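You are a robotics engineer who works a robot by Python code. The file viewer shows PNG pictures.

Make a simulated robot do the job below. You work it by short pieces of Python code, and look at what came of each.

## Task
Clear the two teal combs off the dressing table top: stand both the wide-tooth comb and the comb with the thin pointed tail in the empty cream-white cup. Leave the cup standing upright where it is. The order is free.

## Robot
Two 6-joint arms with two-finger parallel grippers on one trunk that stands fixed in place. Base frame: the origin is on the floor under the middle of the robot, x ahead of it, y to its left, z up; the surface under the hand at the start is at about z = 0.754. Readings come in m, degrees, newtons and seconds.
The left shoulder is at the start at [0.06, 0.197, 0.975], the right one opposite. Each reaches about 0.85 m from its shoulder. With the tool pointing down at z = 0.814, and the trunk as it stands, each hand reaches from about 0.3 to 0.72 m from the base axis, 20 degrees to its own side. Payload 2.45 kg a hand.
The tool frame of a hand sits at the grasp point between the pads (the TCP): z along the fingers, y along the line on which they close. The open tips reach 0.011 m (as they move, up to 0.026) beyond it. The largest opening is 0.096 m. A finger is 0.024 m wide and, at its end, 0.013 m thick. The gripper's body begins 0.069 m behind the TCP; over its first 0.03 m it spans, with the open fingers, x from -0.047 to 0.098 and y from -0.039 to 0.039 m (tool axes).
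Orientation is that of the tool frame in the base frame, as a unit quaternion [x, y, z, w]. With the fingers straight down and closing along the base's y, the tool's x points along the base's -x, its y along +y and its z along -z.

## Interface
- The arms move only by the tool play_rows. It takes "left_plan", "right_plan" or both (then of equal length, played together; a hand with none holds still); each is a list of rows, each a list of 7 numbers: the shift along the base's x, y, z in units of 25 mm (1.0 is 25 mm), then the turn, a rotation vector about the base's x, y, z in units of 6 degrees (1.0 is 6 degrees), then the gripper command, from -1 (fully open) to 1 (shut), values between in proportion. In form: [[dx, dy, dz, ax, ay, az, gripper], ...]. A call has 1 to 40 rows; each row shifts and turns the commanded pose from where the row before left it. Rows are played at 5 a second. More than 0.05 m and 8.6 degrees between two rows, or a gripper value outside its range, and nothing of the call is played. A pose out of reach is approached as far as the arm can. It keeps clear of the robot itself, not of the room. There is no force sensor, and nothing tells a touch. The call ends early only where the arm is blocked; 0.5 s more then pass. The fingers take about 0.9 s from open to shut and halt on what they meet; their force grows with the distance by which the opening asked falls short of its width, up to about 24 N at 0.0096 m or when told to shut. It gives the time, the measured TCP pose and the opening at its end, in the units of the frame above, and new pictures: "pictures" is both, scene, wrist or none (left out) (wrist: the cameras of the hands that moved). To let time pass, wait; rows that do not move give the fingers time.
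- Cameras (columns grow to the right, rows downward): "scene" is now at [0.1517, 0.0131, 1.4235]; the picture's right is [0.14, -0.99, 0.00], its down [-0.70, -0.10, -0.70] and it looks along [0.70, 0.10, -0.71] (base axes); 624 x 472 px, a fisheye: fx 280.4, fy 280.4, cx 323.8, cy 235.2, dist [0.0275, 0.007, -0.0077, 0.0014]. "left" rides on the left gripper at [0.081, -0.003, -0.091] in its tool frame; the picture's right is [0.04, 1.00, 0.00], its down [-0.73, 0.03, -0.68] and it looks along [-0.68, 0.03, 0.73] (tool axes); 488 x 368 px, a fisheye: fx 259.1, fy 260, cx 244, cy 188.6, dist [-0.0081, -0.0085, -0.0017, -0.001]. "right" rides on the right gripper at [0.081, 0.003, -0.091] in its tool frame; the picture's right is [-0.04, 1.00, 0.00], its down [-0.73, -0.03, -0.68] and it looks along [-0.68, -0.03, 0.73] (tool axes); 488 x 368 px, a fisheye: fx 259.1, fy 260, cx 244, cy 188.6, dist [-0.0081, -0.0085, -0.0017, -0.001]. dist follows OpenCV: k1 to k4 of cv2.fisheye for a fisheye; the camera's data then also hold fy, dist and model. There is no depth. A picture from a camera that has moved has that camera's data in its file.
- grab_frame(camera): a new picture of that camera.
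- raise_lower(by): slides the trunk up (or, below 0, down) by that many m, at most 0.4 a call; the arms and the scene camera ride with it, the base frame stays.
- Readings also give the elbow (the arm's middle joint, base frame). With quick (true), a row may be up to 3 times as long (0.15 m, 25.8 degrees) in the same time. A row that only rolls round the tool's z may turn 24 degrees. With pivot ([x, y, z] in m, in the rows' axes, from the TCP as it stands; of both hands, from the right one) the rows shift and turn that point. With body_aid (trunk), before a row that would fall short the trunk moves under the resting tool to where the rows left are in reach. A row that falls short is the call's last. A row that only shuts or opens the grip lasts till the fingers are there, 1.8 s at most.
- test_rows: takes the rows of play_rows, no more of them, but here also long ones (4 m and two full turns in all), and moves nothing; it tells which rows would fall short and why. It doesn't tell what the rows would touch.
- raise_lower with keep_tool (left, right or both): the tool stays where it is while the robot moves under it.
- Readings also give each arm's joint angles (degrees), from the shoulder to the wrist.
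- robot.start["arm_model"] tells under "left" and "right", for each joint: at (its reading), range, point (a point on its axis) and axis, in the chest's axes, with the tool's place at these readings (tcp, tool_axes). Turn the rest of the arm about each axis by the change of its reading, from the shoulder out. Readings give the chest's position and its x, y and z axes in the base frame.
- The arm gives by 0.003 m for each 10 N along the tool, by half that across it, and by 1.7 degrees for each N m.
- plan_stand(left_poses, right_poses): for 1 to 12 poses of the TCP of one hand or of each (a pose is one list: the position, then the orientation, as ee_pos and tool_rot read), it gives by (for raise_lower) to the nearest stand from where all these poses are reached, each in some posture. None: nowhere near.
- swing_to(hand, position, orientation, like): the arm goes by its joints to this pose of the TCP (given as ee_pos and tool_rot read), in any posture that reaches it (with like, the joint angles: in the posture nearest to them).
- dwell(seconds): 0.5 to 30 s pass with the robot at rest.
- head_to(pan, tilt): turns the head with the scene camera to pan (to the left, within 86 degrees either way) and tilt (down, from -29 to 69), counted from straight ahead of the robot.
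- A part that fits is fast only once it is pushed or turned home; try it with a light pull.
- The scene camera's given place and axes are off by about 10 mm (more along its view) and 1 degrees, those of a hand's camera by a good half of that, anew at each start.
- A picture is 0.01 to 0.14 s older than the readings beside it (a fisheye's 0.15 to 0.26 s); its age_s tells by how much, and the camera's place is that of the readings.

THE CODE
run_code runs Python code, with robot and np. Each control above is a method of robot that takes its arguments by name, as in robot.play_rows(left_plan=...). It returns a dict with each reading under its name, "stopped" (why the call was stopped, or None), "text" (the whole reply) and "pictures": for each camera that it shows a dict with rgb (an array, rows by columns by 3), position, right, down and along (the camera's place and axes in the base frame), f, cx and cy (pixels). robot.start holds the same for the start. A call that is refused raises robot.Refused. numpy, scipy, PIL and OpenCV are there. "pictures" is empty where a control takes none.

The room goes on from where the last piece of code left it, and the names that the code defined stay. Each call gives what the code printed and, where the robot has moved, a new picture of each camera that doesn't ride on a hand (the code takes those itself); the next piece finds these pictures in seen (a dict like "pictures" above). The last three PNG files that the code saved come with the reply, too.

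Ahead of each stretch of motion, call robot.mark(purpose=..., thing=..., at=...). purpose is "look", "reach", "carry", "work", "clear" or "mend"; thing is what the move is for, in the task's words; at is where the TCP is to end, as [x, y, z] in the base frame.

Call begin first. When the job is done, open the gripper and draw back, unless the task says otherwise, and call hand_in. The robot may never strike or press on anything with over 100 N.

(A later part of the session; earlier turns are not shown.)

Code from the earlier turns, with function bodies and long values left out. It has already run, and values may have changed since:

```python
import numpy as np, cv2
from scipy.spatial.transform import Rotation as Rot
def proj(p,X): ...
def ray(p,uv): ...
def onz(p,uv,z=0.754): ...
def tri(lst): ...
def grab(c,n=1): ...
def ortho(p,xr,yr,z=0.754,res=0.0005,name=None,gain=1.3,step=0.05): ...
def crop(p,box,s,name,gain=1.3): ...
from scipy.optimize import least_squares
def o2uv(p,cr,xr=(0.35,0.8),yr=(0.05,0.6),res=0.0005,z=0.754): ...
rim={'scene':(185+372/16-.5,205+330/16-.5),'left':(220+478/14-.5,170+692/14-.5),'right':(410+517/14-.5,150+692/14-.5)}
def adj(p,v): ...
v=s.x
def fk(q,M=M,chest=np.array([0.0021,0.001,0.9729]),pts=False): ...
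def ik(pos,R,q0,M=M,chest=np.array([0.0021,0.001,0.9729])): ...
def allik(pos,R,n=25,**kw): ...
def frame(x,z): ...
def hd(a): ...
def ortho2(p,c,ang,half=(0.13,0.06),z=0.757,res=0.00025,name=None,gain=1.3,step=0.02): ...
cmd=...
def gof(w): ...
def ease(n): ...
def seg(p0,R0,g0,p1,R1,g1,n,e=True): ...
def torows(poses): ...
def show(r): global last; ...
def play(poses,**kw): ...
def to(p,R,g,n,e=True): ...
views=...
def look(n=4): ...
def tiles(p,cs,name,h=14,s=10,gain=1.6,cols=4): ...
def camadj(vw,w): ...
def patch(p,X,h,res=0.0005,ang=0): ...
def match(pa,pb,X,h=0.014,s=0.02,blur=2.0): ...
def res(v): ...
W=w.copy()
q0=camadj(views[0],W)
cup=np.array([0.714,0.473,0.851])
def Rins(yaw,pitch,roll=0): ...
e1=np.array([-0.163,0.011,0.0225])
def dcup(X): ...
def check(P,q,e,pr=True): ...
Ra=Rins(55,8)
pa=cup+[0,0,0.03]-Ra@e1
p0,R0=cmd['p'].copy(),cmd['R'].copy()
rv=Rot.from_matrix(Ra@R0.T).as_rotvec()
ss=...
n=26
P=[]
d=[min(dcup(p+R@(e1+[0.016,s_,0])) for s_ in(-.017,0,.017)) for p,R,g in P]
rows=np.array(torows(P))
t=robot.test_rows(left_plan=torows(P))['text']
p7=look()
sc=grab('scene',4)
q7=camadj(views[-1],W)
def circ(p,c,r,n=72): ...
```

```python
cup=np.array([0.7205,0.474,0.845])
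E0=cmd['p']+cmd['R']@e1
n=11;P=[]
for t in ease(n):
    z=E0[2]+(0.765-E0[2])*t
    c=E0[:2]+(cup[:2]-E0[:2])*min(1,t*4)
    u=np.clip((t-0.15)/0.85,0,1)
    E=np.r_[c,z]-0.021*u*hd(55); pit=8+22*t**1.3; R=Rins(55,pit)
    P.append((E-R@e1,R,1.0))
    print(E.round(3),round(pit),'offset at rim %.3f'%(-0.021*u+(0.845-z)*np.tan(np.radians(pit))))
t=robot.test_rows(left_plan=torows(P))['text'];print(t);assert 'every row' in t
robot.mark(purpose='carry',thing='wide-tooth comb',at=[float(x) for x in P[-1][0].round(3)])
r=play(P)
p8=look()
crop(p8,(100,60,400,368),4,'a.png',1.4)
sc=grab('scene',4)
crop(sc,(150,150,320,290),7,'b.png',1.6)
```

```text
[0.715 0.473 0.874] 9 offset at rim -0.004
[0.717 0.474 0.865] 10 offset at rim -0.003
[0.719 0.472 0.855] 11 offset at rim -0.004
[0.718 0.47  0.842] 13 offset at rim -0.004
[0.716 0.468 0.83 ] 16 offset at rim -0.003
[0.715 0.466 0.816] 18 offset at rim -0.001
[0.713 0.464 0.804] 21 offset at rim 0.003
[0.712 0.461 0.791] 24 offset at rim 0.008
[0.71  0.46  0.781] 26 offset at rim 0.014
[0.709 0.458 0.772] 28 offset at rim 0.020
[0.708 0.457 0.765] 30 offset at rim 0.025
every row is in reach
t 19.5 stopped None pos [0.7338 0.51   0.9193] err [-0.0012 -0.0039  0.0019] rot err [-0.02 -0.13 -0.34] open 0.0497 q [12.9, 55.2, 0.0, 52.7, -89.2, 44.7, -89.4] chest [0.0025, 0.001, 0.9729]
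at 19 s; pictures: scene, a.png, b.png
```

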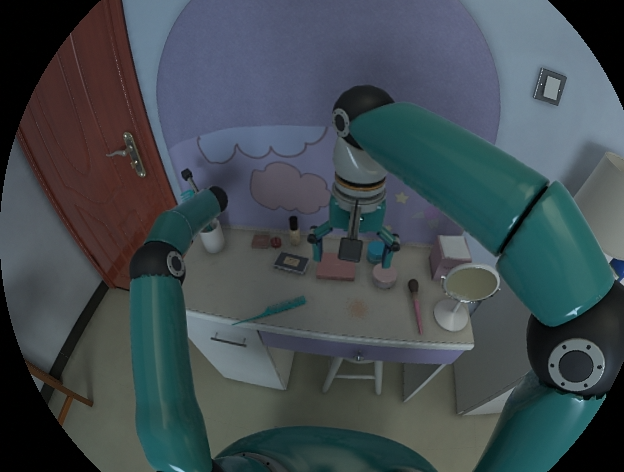

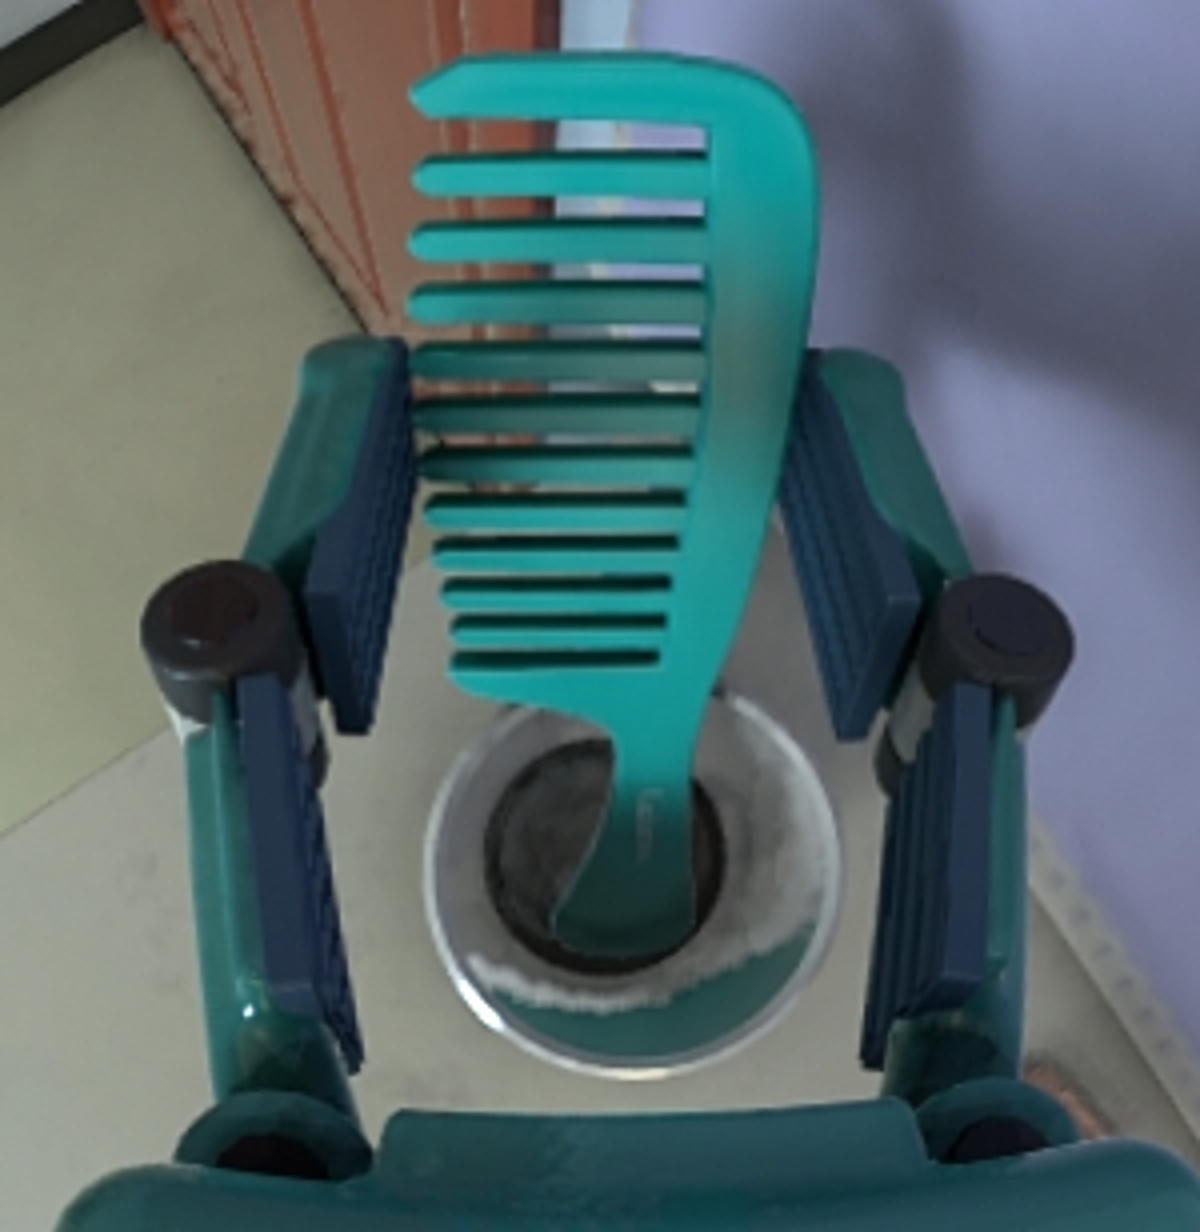

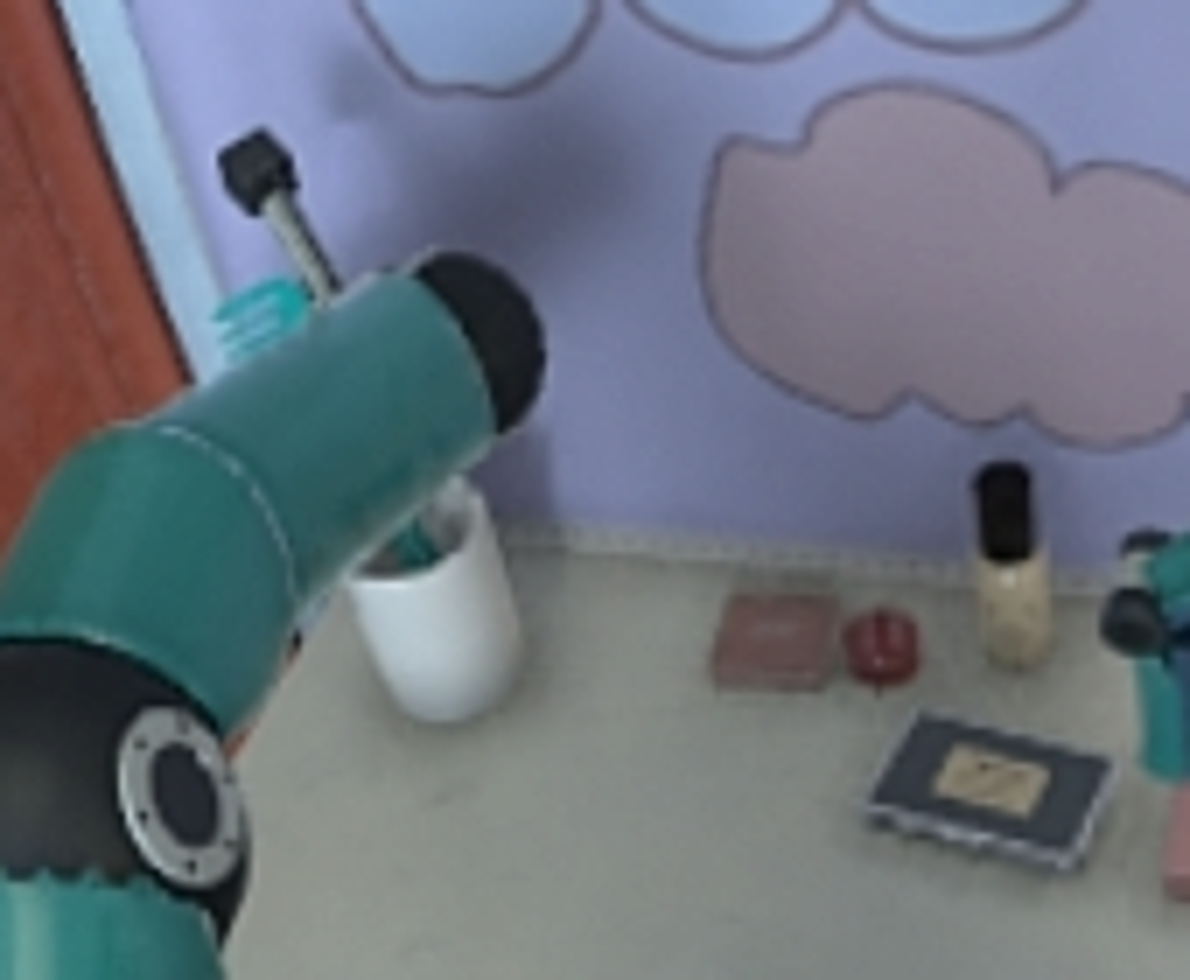

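```python
q8=camadj(views[-1],W)
def fitc(sets,x0):
    def f(v): return np.concatenate([[np.hypot(*(onz(q,u,v[2])[:2]-v[:2]))-v[3] for u in us] for q,us in sets])
    s=least_squares(f,x0);return s.x.round(4),np.abs(s.fun).max().round(4)
a7=lambda L:[(210+x/12-.5,255+y/12-.5) for x,y in L]
a8=lambda L:[(100+x/4-.5,60+y/4-.5) for x,y in L]
print('rim',fitc([(q7,a7([(145,540),(175,400),(300,265),(420,210),(850,345),(915,540),(870,715),(720,860),(520,900),(300,830),(185,690)])),(q8,a8([(430,870),(470,748),(770,720),(835,865),(790,1000),(640,1072),(490,1017)]))],[.72,.474,.845,.036]))
print('floor',fitc([(q7,a7([(228,685),(280,580),(360,520),(650,550),(715,630),(740,740),(715,830)])),(q8,a8([(490,860),(520,780),(595,745),(700,790),(722,860),(690,935),(605,968),(525,935)]))],[.72,.474,.76,.03]))
print('end',np.array(last['left_ee_pos'])+Rot.from_quat(last['left_tool_rot']).as_matrix()@e1)
```

```text
rim (array([0.7201, 0.4741, 0.8511, 0.0358]), np.float64(0.0008))
floor (array([0.7209, 0.4747, 0.7574, 0.0305]), np.float64(0.0014))
end [0.7072 0.453  0.7669]
at 19 s; pictures: none, as the robot has not moved
```

```python
R=cmd['R'].copy();p=cmd['p']+[0,0,-0.006]+0.002*hd(55)
r=play([(cmd['p']+(p-cmd['p'])*0.6,R,1.0),(p,R,1.0)]) if False else None
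P=[(cmd['p']+(p-cmd['p'])*0.6,R,1.0),(p,R,1.0)]
r=play(P)
pb=p-0.06*R[:,2]+[0,0,0.005]
robot.mark(purpose='clear',thing='wide-tooth comb',at=[float(x) for x in pb.round(3)])
P=[(p,R,gof(0.056)),(p,R,gof(0.074))]+seg(p,R,gof(0.074),pb,R,gof(0.074),4)
r=play(P)
p9=look()
crop(p9,(100,60,400,368),4,'a.png',1.4)
```

```text
t 20.2 stopped None pos [0.735  0.5129 0.9132] err [-0.0012 -0.0026  0.0018] rot err [-0.08  0.07 -0.15] open 0.0497 q [13.3, 56.0, 0.0, 52.0, -89.4, 44.2, -89.3] chest [0.0022, 0.001, 0.9729]
t 22.2 stopped None pos [0.7056 0.4723 0.9482] err [-0.0008 -0.0007  0.0018] rot err [-0.01  0.04  0.04] open 0.0743 q [8.6, 46.3, 0.0, 67.8, -93.5, 49.1, -80.8] chest [0.0023, 0.001, 0.9729]
at 22 s; pictures: scene, a.png
```

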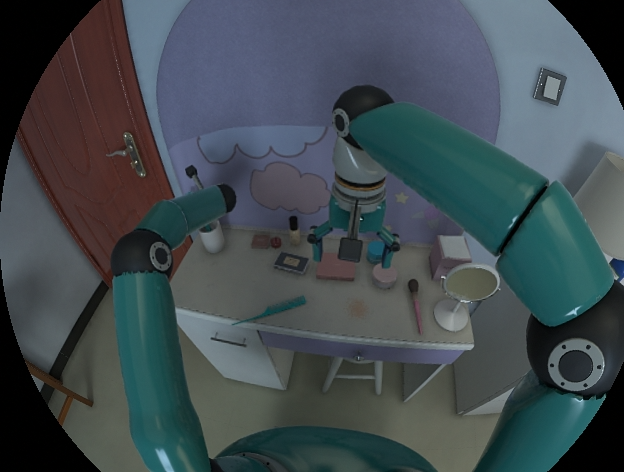

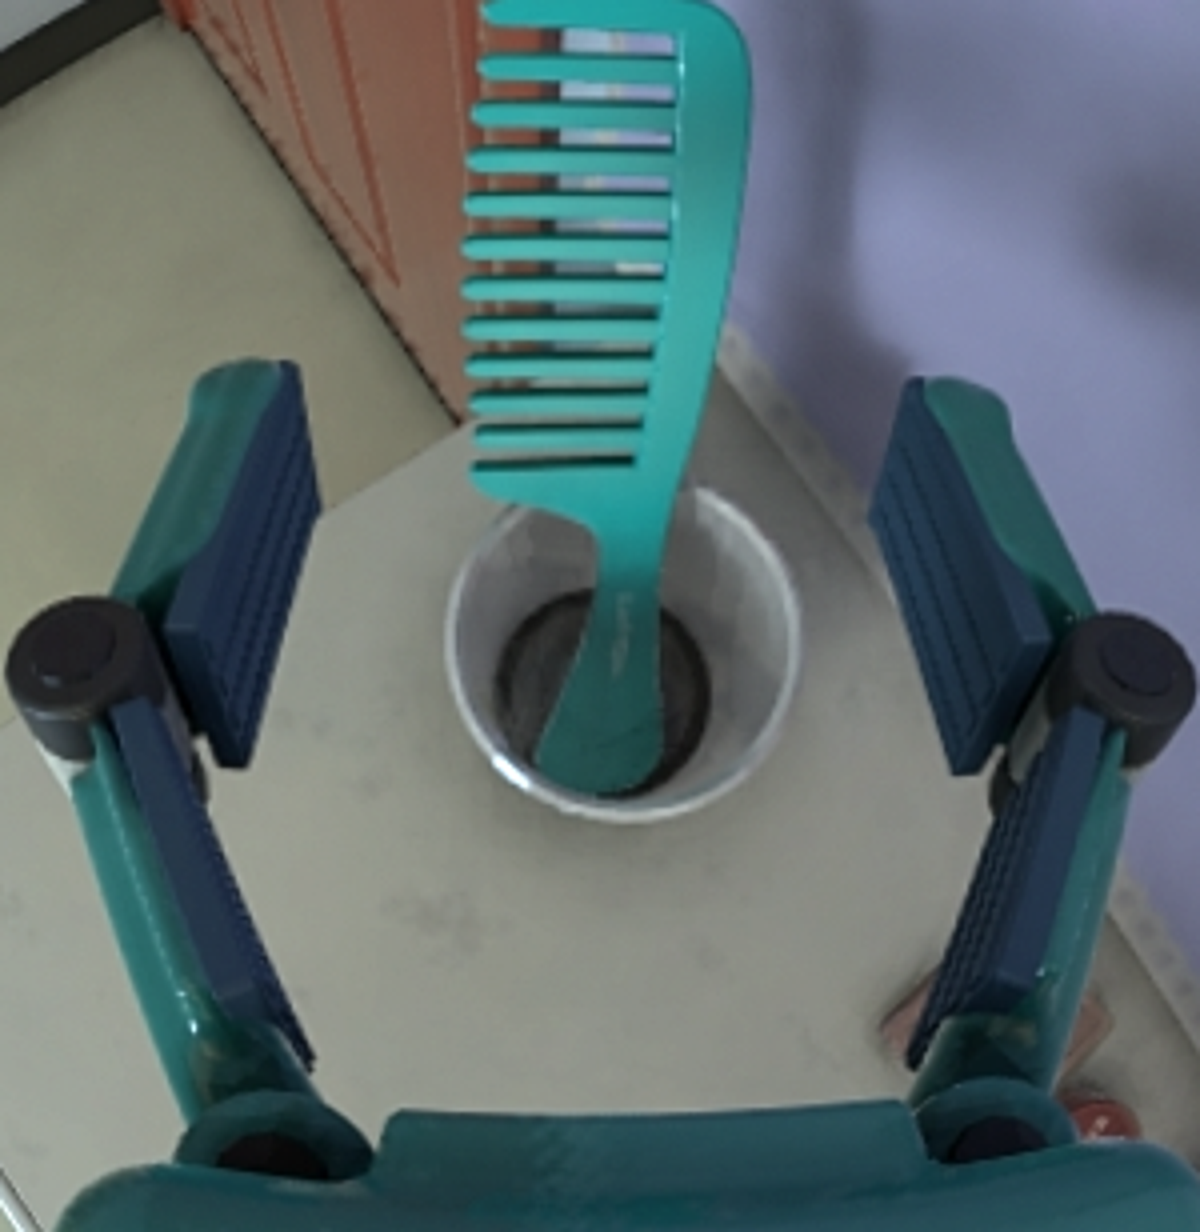

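```python
ortho2(q0,(0.535,0.17),122,half=(0.19,0.05),z=0.757,name='a.png',step=0.01)
sc=grab('scene',4)
ortho2(adj(sc,v[0:6]),(0.535,0.17),122,half=(0.19,0.05),z=0.757,name='b.png',step=0.01)
R2=frame(-hd(122),[0,0,-1]);ph=np.array([0.533,0.175,0.822])
qh,_=ik(ph,R2,[-4,45,0,94,-29,46,147]);print(qh)
qn=np.array(last['left_joint angles'])
for t in np.linspace(0,1,11):
    p,R,pts=fk(qn+(qh-qn)*t,pts=True);print(p.round(3),'cam',(p+R@[0.098,0,-0.085]).round(3),'wrist',pts[5].round(3),'elbow',pts[3].round(3))
```

```text
[ -5.4904  40.6293   0.      93.7641 -26.1669  50.7049 145.1394]
[0.707 0.473 0.951] cam [0.693 0.453 1.078] wrist [0.597 0.316 1.061] elbow [0.325 0.306 1.154]
[0.697 0.447 0.929] cam [0.653 0.457 1.051] wrist [0.594 0.3   1.059] elbow [0.324 0.301 1.159]
[0.686 0.419 0.909] cam [0.612 0.446 1.012] wrist [0.589 0.285 1.057] elbow [0.323 0.295 1.164]
[0.672 0.39  0.891] cam [0.573 0.414 0.97 ] wrist [0.585 0.27  1.056] elbow [0.321 0.29  1.168]
[0.657 0.359 0.874] cam [0.541 0.365 0.932] wrist [0.579 0.256 1.054] elbow [0.319 0.285 1.173]
[0.639 0.329 0.86 ] cam [0.521 0.303 0.905] wrist [0.573 0.241 1.052] elbow [0.318 0.28  1.177]
[0.62  0.298 0.847] cam [0.514 0.238 0.891] wrist [0.566 0.227 1.05 ] elbow [0.315 0.275 1.182]
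[0.6   0.267 0.837] cam [0.521 0.177 0.889] wrist [0.559 0.213 1.049] elbow [0.313 0.27  1.186]
[0.579 0.236 0.83 ] cam [0.54  0.13  0.895] wrist [0.551 0.2   1.047] elbow [0.311 0.265 1.191]
[0.556 0.205 0.825] cam [0.563 0.101 0.902] wrist [0.542 0.187 1.045] elbow [0.308 0.26  1.195]
[0.533 0.175 0.822] cam [0.585 0.092 0.907] wrist [0.533 0.175 1.044] elbow [0.305 0.255 1.2  ]
at 22 s; pictures: a.png, b.png
```

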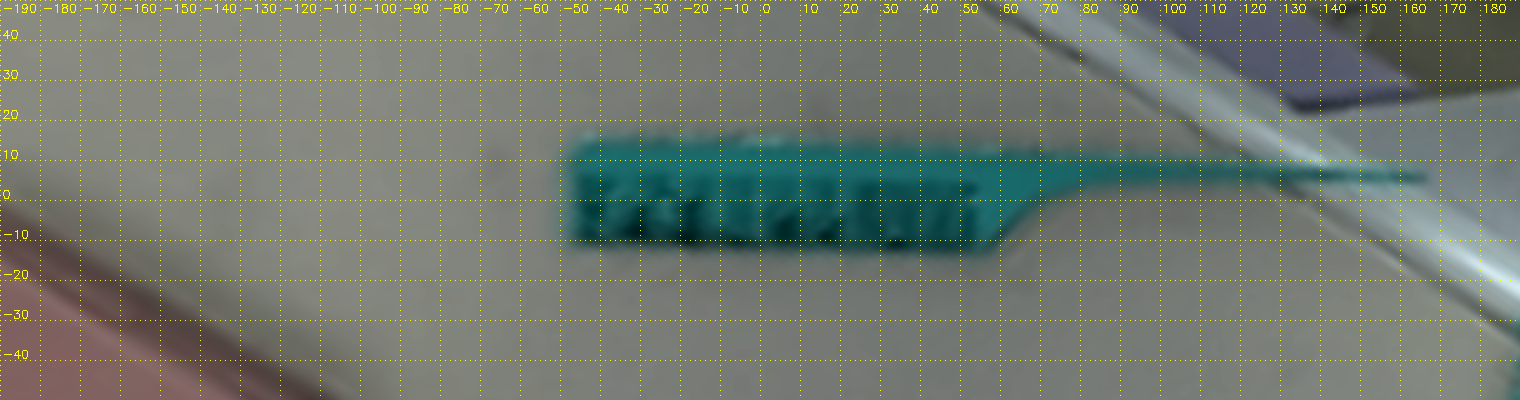

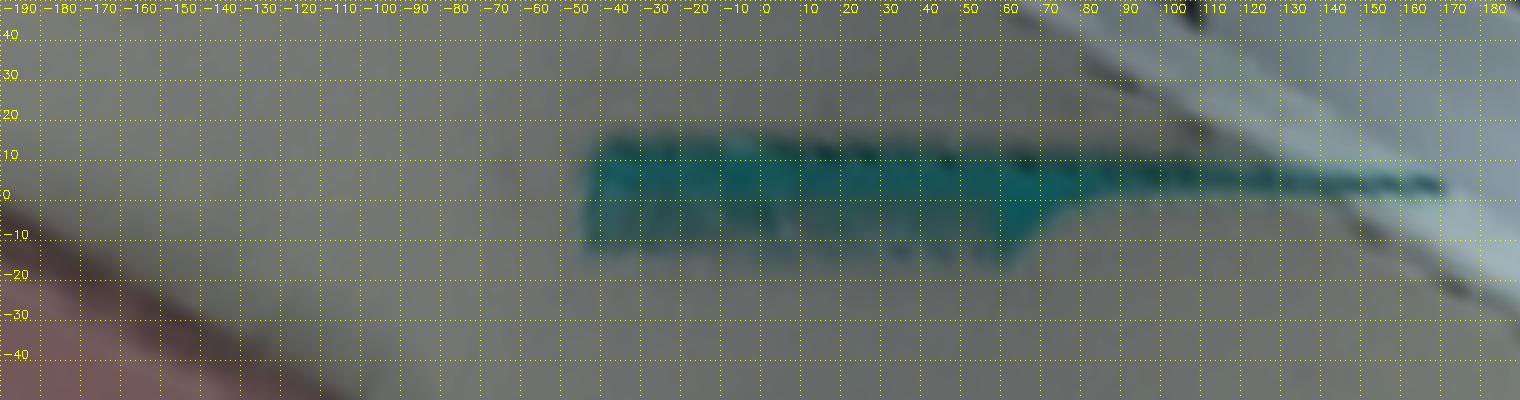

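```python
def jpath(qa,qb,pb,Rb,g1,n,bulge=np.zeros(3),prof=None):
    pa_,Ra_=fk(qa);pb_,Rb_=fk(qb)
    da=cmd['p']-pa_;db=pb-pb_;ra=Rot.from_matrix(cmd['R']@Ra_.T).as_rotvec();rb=Rot.from_matrix(Rb@Rb_.T).as_rotvec()
    w_=np.ones(n);w_[:2]=[.45,.8];w_[-3:]=[.85,.6,.3];ts=np.cumsum(w_)/w_.sum();P=[]
    for t in ts:
        p,R=fk(qa+(qb-qa)*t)
        P.append((p+da*(1-t)+db*t+bulge*np.sin(np.pi*t),Rot.from_rotvec(ra*(1-t)+rb*t).as_matrix()@R,cmd['g']+(g1-cmd['g'])*t))
    return P
R2=frame(-hd(120.3),[0,0,-1]);ph=np.array([0.5335,0.169,0.812])
qh,_=ik(ph,R2,qh)
for n in range(28,41):
    P=jpath(qn,qh,ph,R2,gof(0.05),n,np.array([-0.01,0,0.025]))
    rows=np.array(torows(P))
    if np.linalg.norm(rows[:,3:6],axis=1).max()*6<8.5: break
print(n,np.linalg.norm(rows[:,3:6],axis=1).max()*6)
print(np.round([min(dcup(p+R@[x,s_*(0.048*(1-g)/2+0.013),0.022]) for s_ in(-1,1) for x in (-.012,.012)) for p,R,g in P],3))
t=robot.test_rows(left_plan=torows(P))['text'];print(t);assert 'every row' in t
robot.mark(purpose='reach',thing='comb with the thin pointed tail',at=[0.534,0.169,0.779])
r=play(P)
p10=look()
crop(p10,(0,0,488,368),3,'a.png',1.3)
ortho2(camadj(views[-1],W),last['left_ee_pos'][:2],120.3,half=(0.18,0.05),z=0.757,name='b.png',step=0.01)
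```

```text
33 8.261551233215398
[0.078 0.069 0.059 0.052 0.048 0.049 0.055 0.063 0.072 0.076 0.073 0.072 0.074 0.078 0.083 0.091 0.102 0.114 0.129 0.144 0.161 0.179 0.196 0.214
 0.222 0.229 0.236 0.244 0.253 0.262 0.271 0.277 0.281]
every row is in reach
t 29.1 stopped None pos [0.5337 0.1697 0.8127] err [0.0002 0.0007 0.0007] rot err [0.21 0.14 0.11] open 0.0508 q [-5.9, 41.8, 0.0, 93.6, -26.7, 50.1, 144.5] chest [0.0022, 0.001, 0.9729]
at 29 s; pictures: scene, a.png, b.png
```

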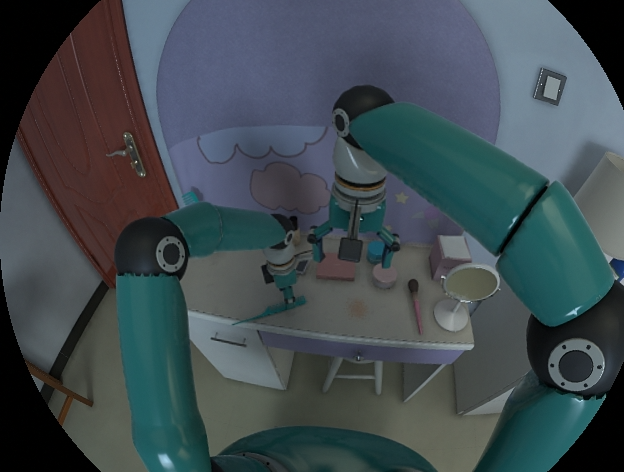

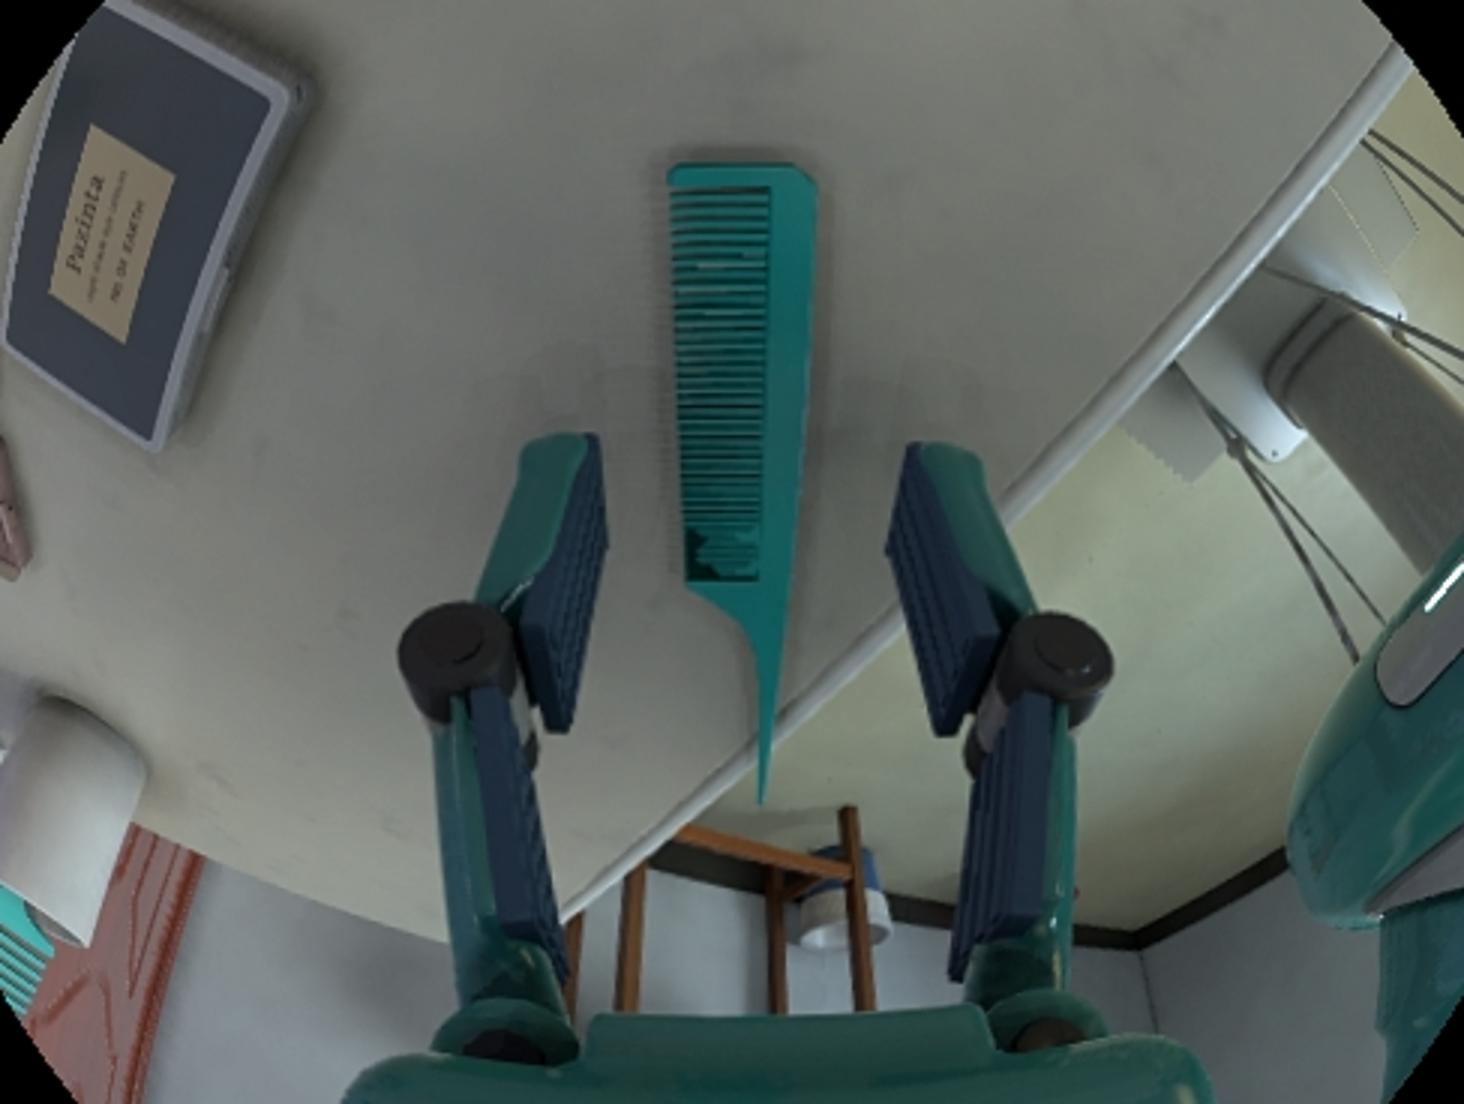

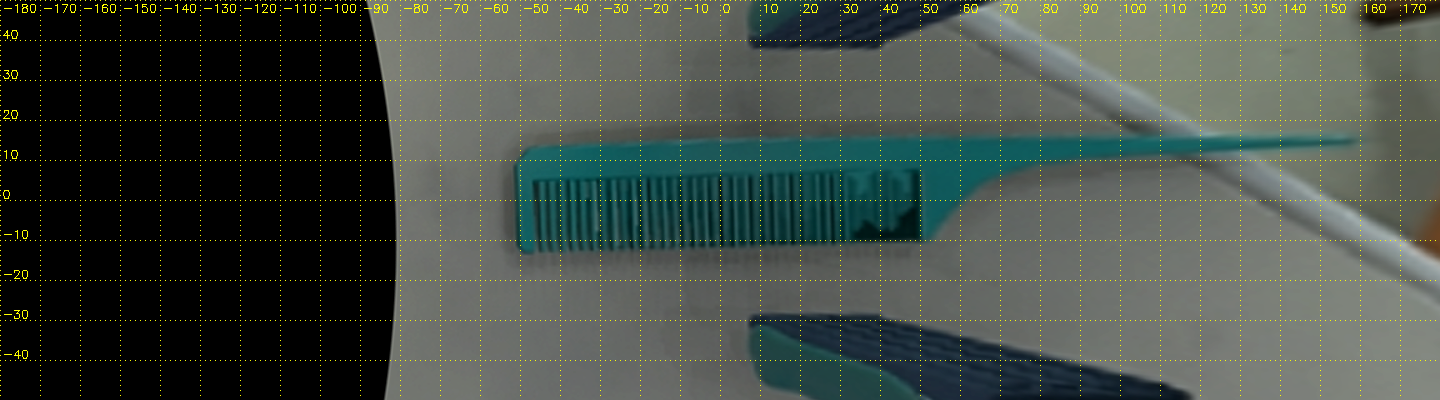

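```python
for p,tp,tR,op in views: print((tR.T@(p['position']-tp)).round(4),(tR.T@p['along']).round(4),(tR.T@p['right']).round(4))
def toolcam(p):
    p_,tp,tR,op=views[0]; q0_=camadj(views[0],W); q=dict(p); q['position']=tR.T@(q0_['position']-tp)
    for k in ['right','down','along']: q[k]=tR.T@q0_[k]
    return q
def worldcam(p,tp,tR):
    q=toolcam(p); q['position']=tp+tR@q['position']
    for k in ['right','down','along']: q[k]=tR@q[k]
    return q
qq=worldcam(p10,np.array(last['left_ee_pos']),cmd['R'])
ortho2(qq,last['left_ee_pos'][:2],120.3,half=(0.18,0.05),z=0.7565,name='b.png',step=0.01)
tc=toolcam(p10)
print([onz(tc,np.array(u)/3-.5,0.0245).round(4) for u in [(598,434),(609,546),(908,443),(886,553)]])
```

```text
[ 0.0816 -0.0039 -0.0908] [-0.6784  0.0276  0.7342] [0.041  0.9992 0.0004]
[ 0.0837 -0.0034 -0.0901] [-0.6781  0.0271  0.7345] [ 0.0387  0.9992 -0.0011]
[ 0.0817 -0.0035 -0.0915] [-0.6784  0.0276  0.7342] [0.0416 0.9992 0.0008]
[ 0.0817 -0.0035 -0.0915] [-0.6784  0.0276  0.7342] [0.0416 0.9992 0.0008]
[ 0.0818 -0.0045 -0.0898] [-0.6783  0.0285  0.7343] [ 0.0406  0.9991 -0.0013]
[ 0.0822 -0.005  -0.0906] [-0.6796  0.0272  0.7331] [0.0406 0.9992 0.0005]
[ 0.0815 -0.0037 -0.0893] [-0.6794  0.0245  0.7335] [0.0368 0.9994 0.0007]
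[ 0.0823 -0.0045 -0.0909] [-0.6773  0.0245  0.7353] [0.0374 0.9993 0.0012]
[ 0.0806 -0.0021 -0.0918] [-0.6771  0.0263  0.7354] [0.0408 0.9992 0.0019]
[ 0.0829 -0.003  -0.0896] [-0.6792  0.026   0.7335] [0.0408 0.9992 0.0024]
[ 0.0794 -0.0032 -0.0897] [-0.6787  0.028   0.7339] [ 0.0403  0.9992 -0.0007]
[ 0.0822 -0.0007 -0.0906] [-0.6765  0.027   0.7359] [ 0.0392  0.9992 -0.0006]
[array([ 0.0118, -0.0264,  0.0245]), array([-0.0128, -0.0262,  0.0245]), array([0.0118, 0.0257, 0.0245]), array([-0.013 ,  0.0258,  0.0245])]
at 29 s; pictures: b.png
```

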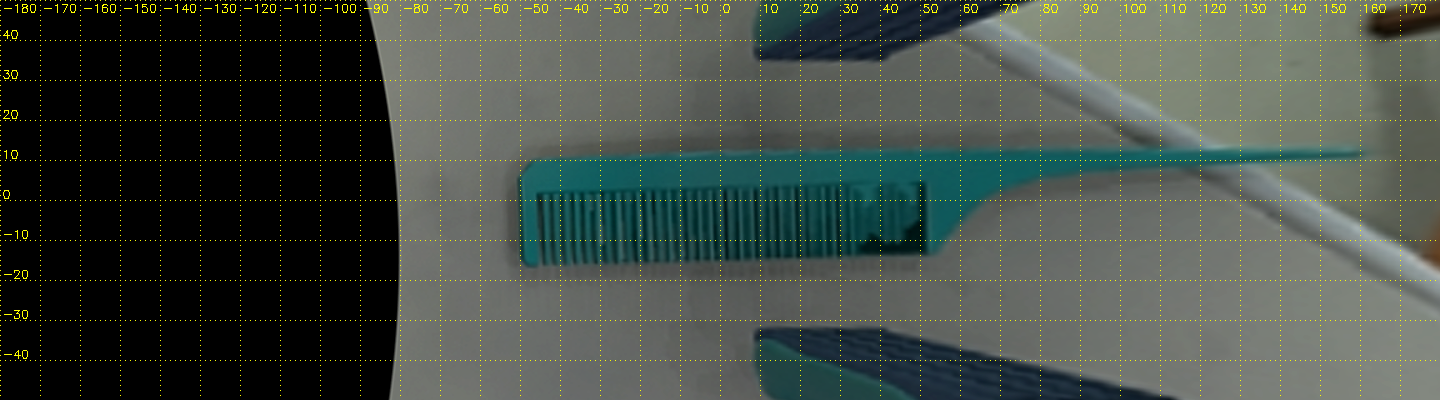

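```python
R2=frame(-hd(121.4),[0,0,-1])
tg=cmd['p']-0.0012*hd(210.3);tg[2]=0.7778
r=play(to(tg,R2,gof(0.044),4))
p11=look()
print(robot.grab_frame(camera='left')['text'])
crop(p11,(130,60,370,310),5,'a.png',1.5)
qq=worldcam(p11,np.array(last['left_ee_pos']),cmd['R'])
ortho2(qq,last['left_ee_pos'][:2],121.4,half=(0.18,0.05),z=0.7565,name='b.png',step=0.01)
```

```text
t 31.0 stopped None pos [0.5335 0.1693 0.7798] err [-0.001  -0.0003  0.002 ] rot err [ 0.26 -0.01 -0.22] open 0.0442 q [-4.4, 45.3, 0.0, 94.2, -28.8, 45.9, 146.9] chest [0.0023, 0.001, 0.9729]
taken
at 31 s; pictures: scene, a.png, b.png
```

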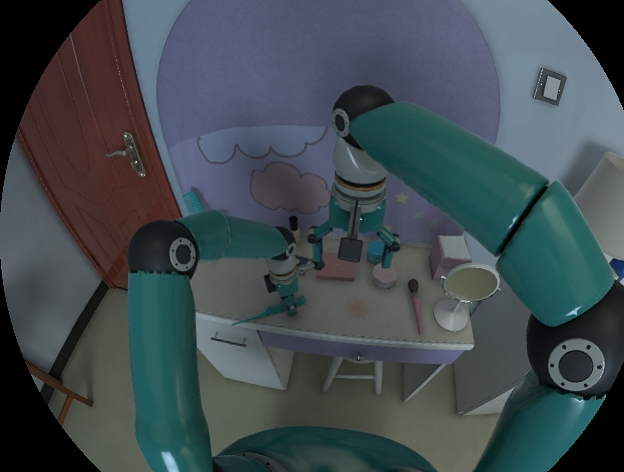

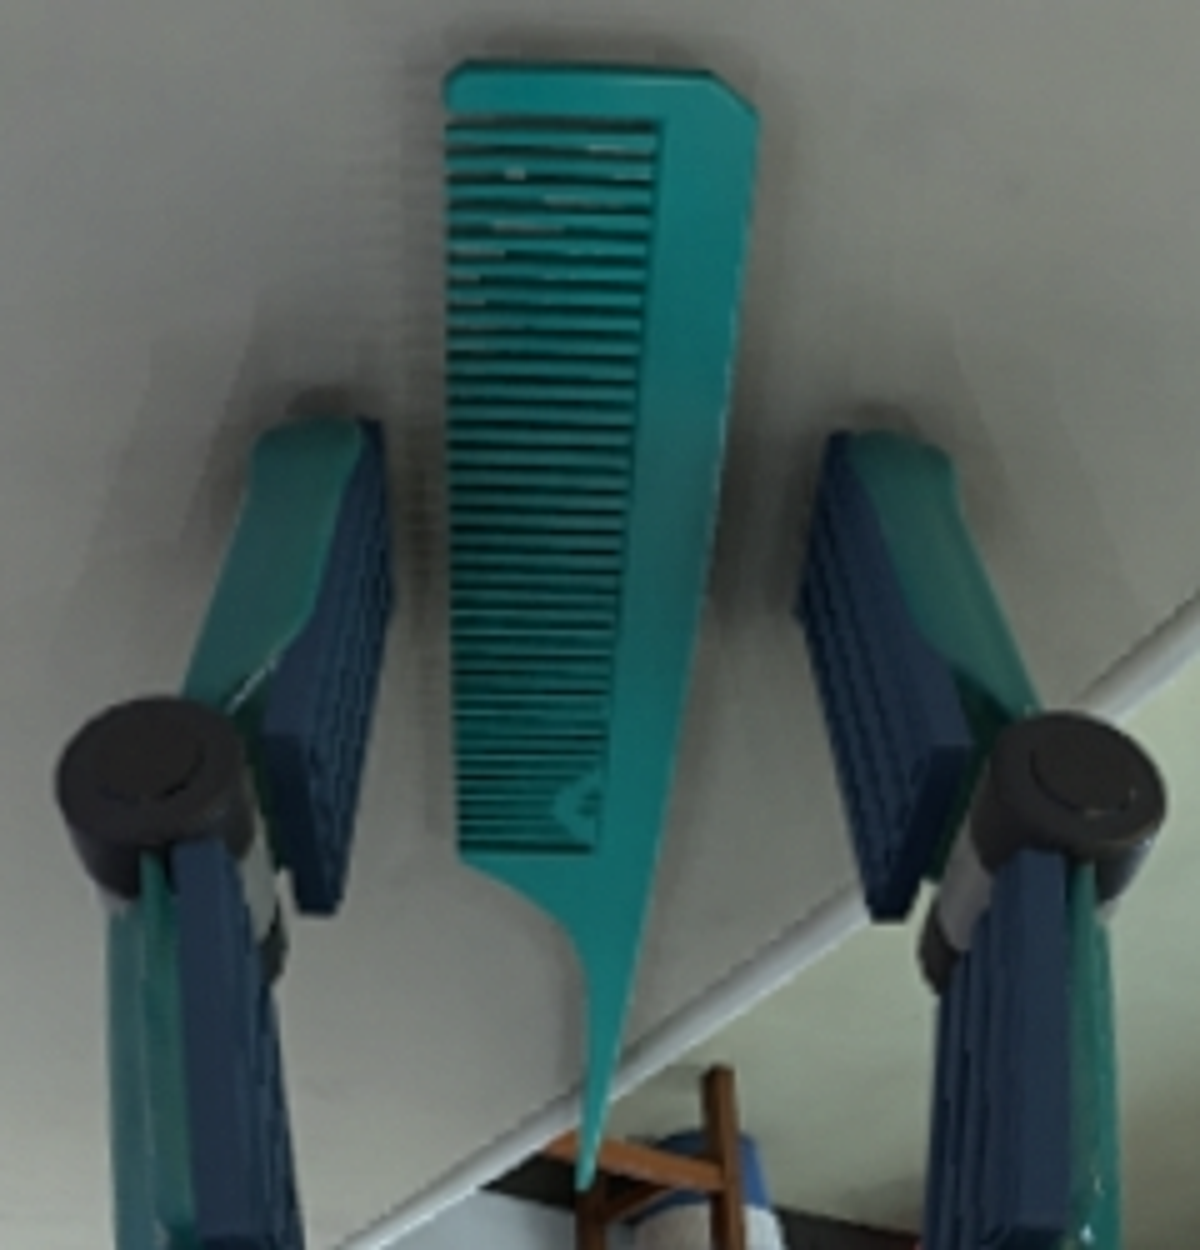

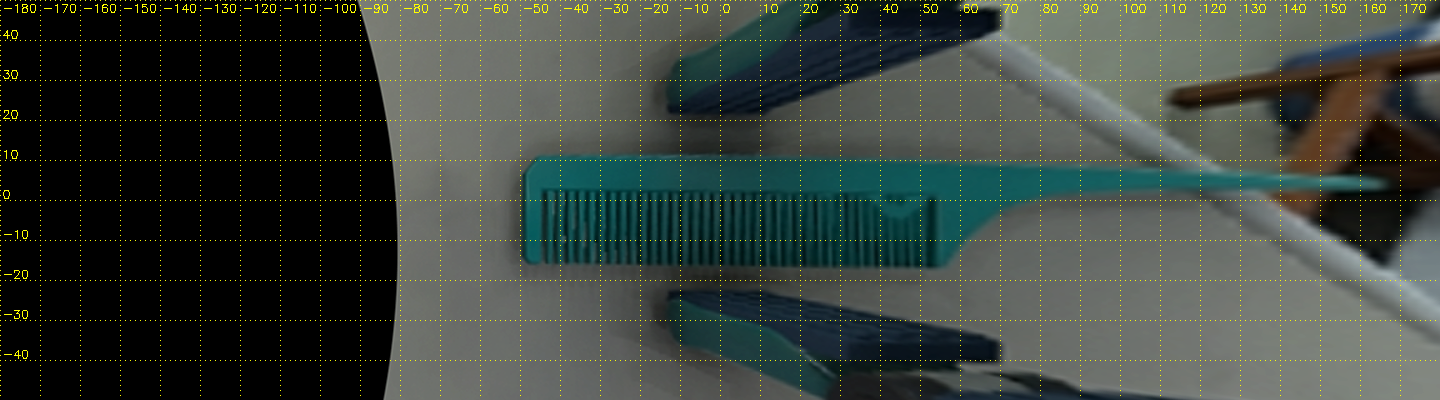

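```python
pz=cmd['p']-0.0014*hd(211.4)+[0,0,-0.0004]
r=play([(pz,R2,gof(0.033)),(pz,R2,1.0)])
p12=look()
crop(p12,(130,60,370,310),5,'a.png',1.5)
```

```text
t 31.6 stopped None pos [0.5362 0.1685 0.7799] err [ 0.0005 -0.0018  0.0025] rot err [ 0.16  0.04 -0.22] open 0.0275 q [-4.4, 45.5, 0.0, 93.7, -28.5, 46.2, 146.5] chest [0.0021, 0.001, 0.973]
at 32 s; pictures: scene, a.png
```

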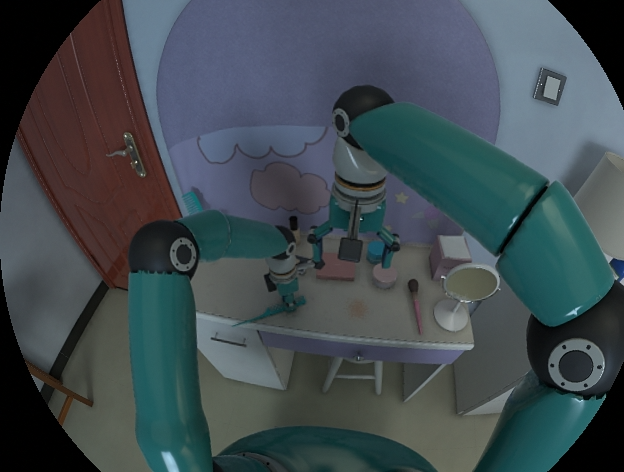

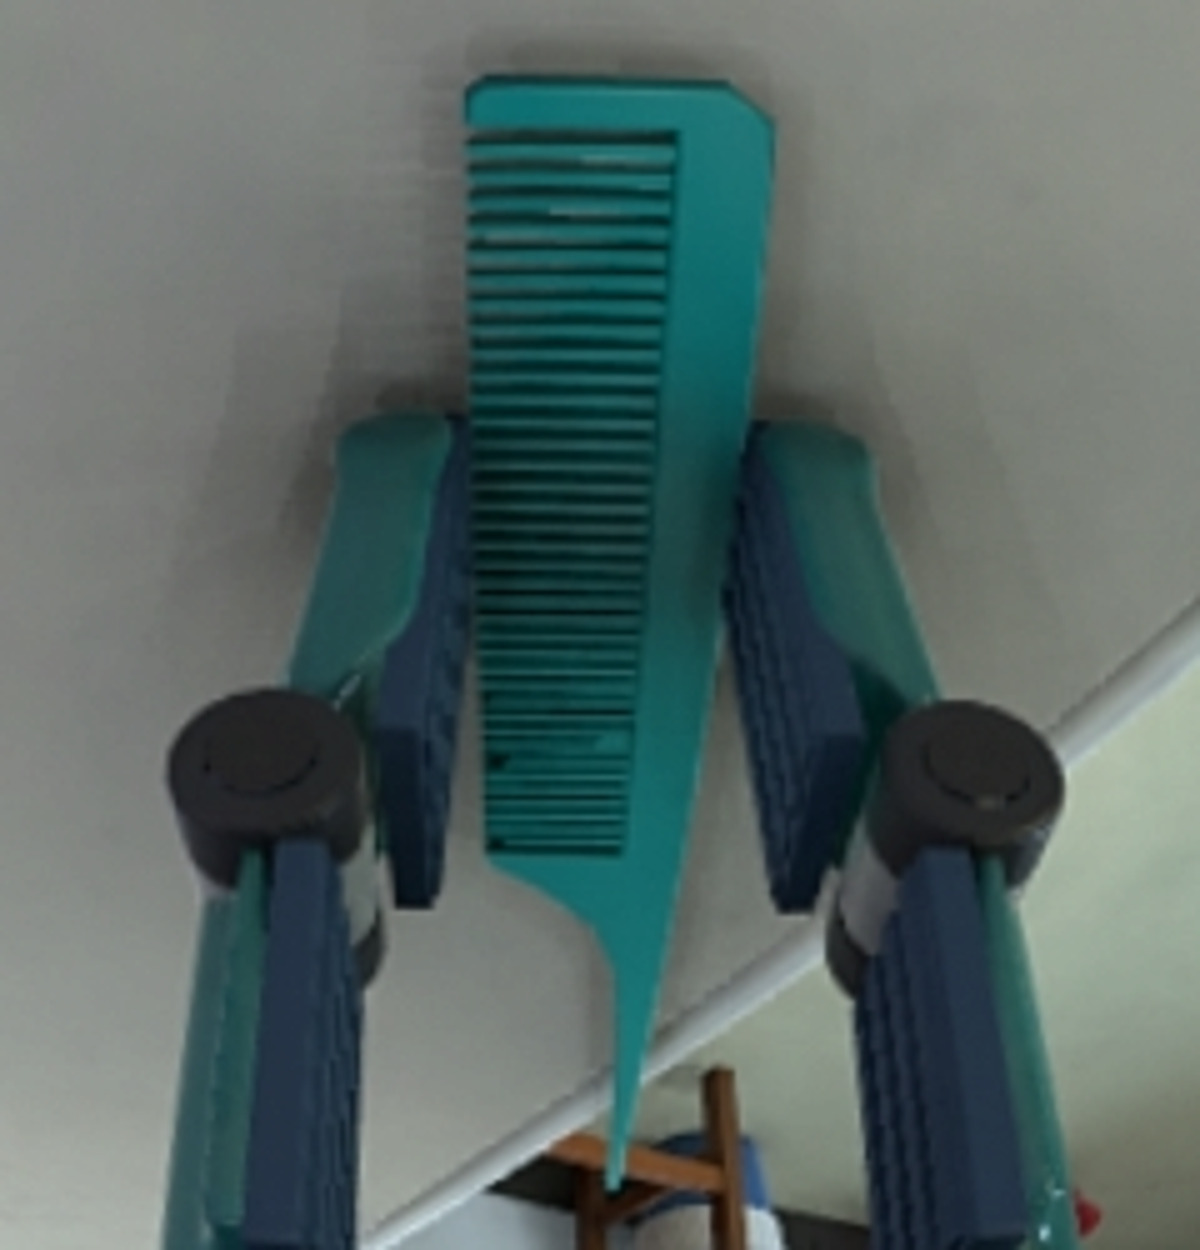

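```python
tc=toolcam(p12)
e2=onz(tc,(130+613/5-.5,60+1192/5-.5),0.0245);print('tail tip in tool',e2)
crop(p9,(170,30,330,280),5,'a.png',1.4)
crop(p8,(170,30,330,280),5,'b.png',1.4)
```

```text
tail tip in tool [-0.1695  0.0106  0.0245]
at 32 s; pictures: a.png, b.png
```

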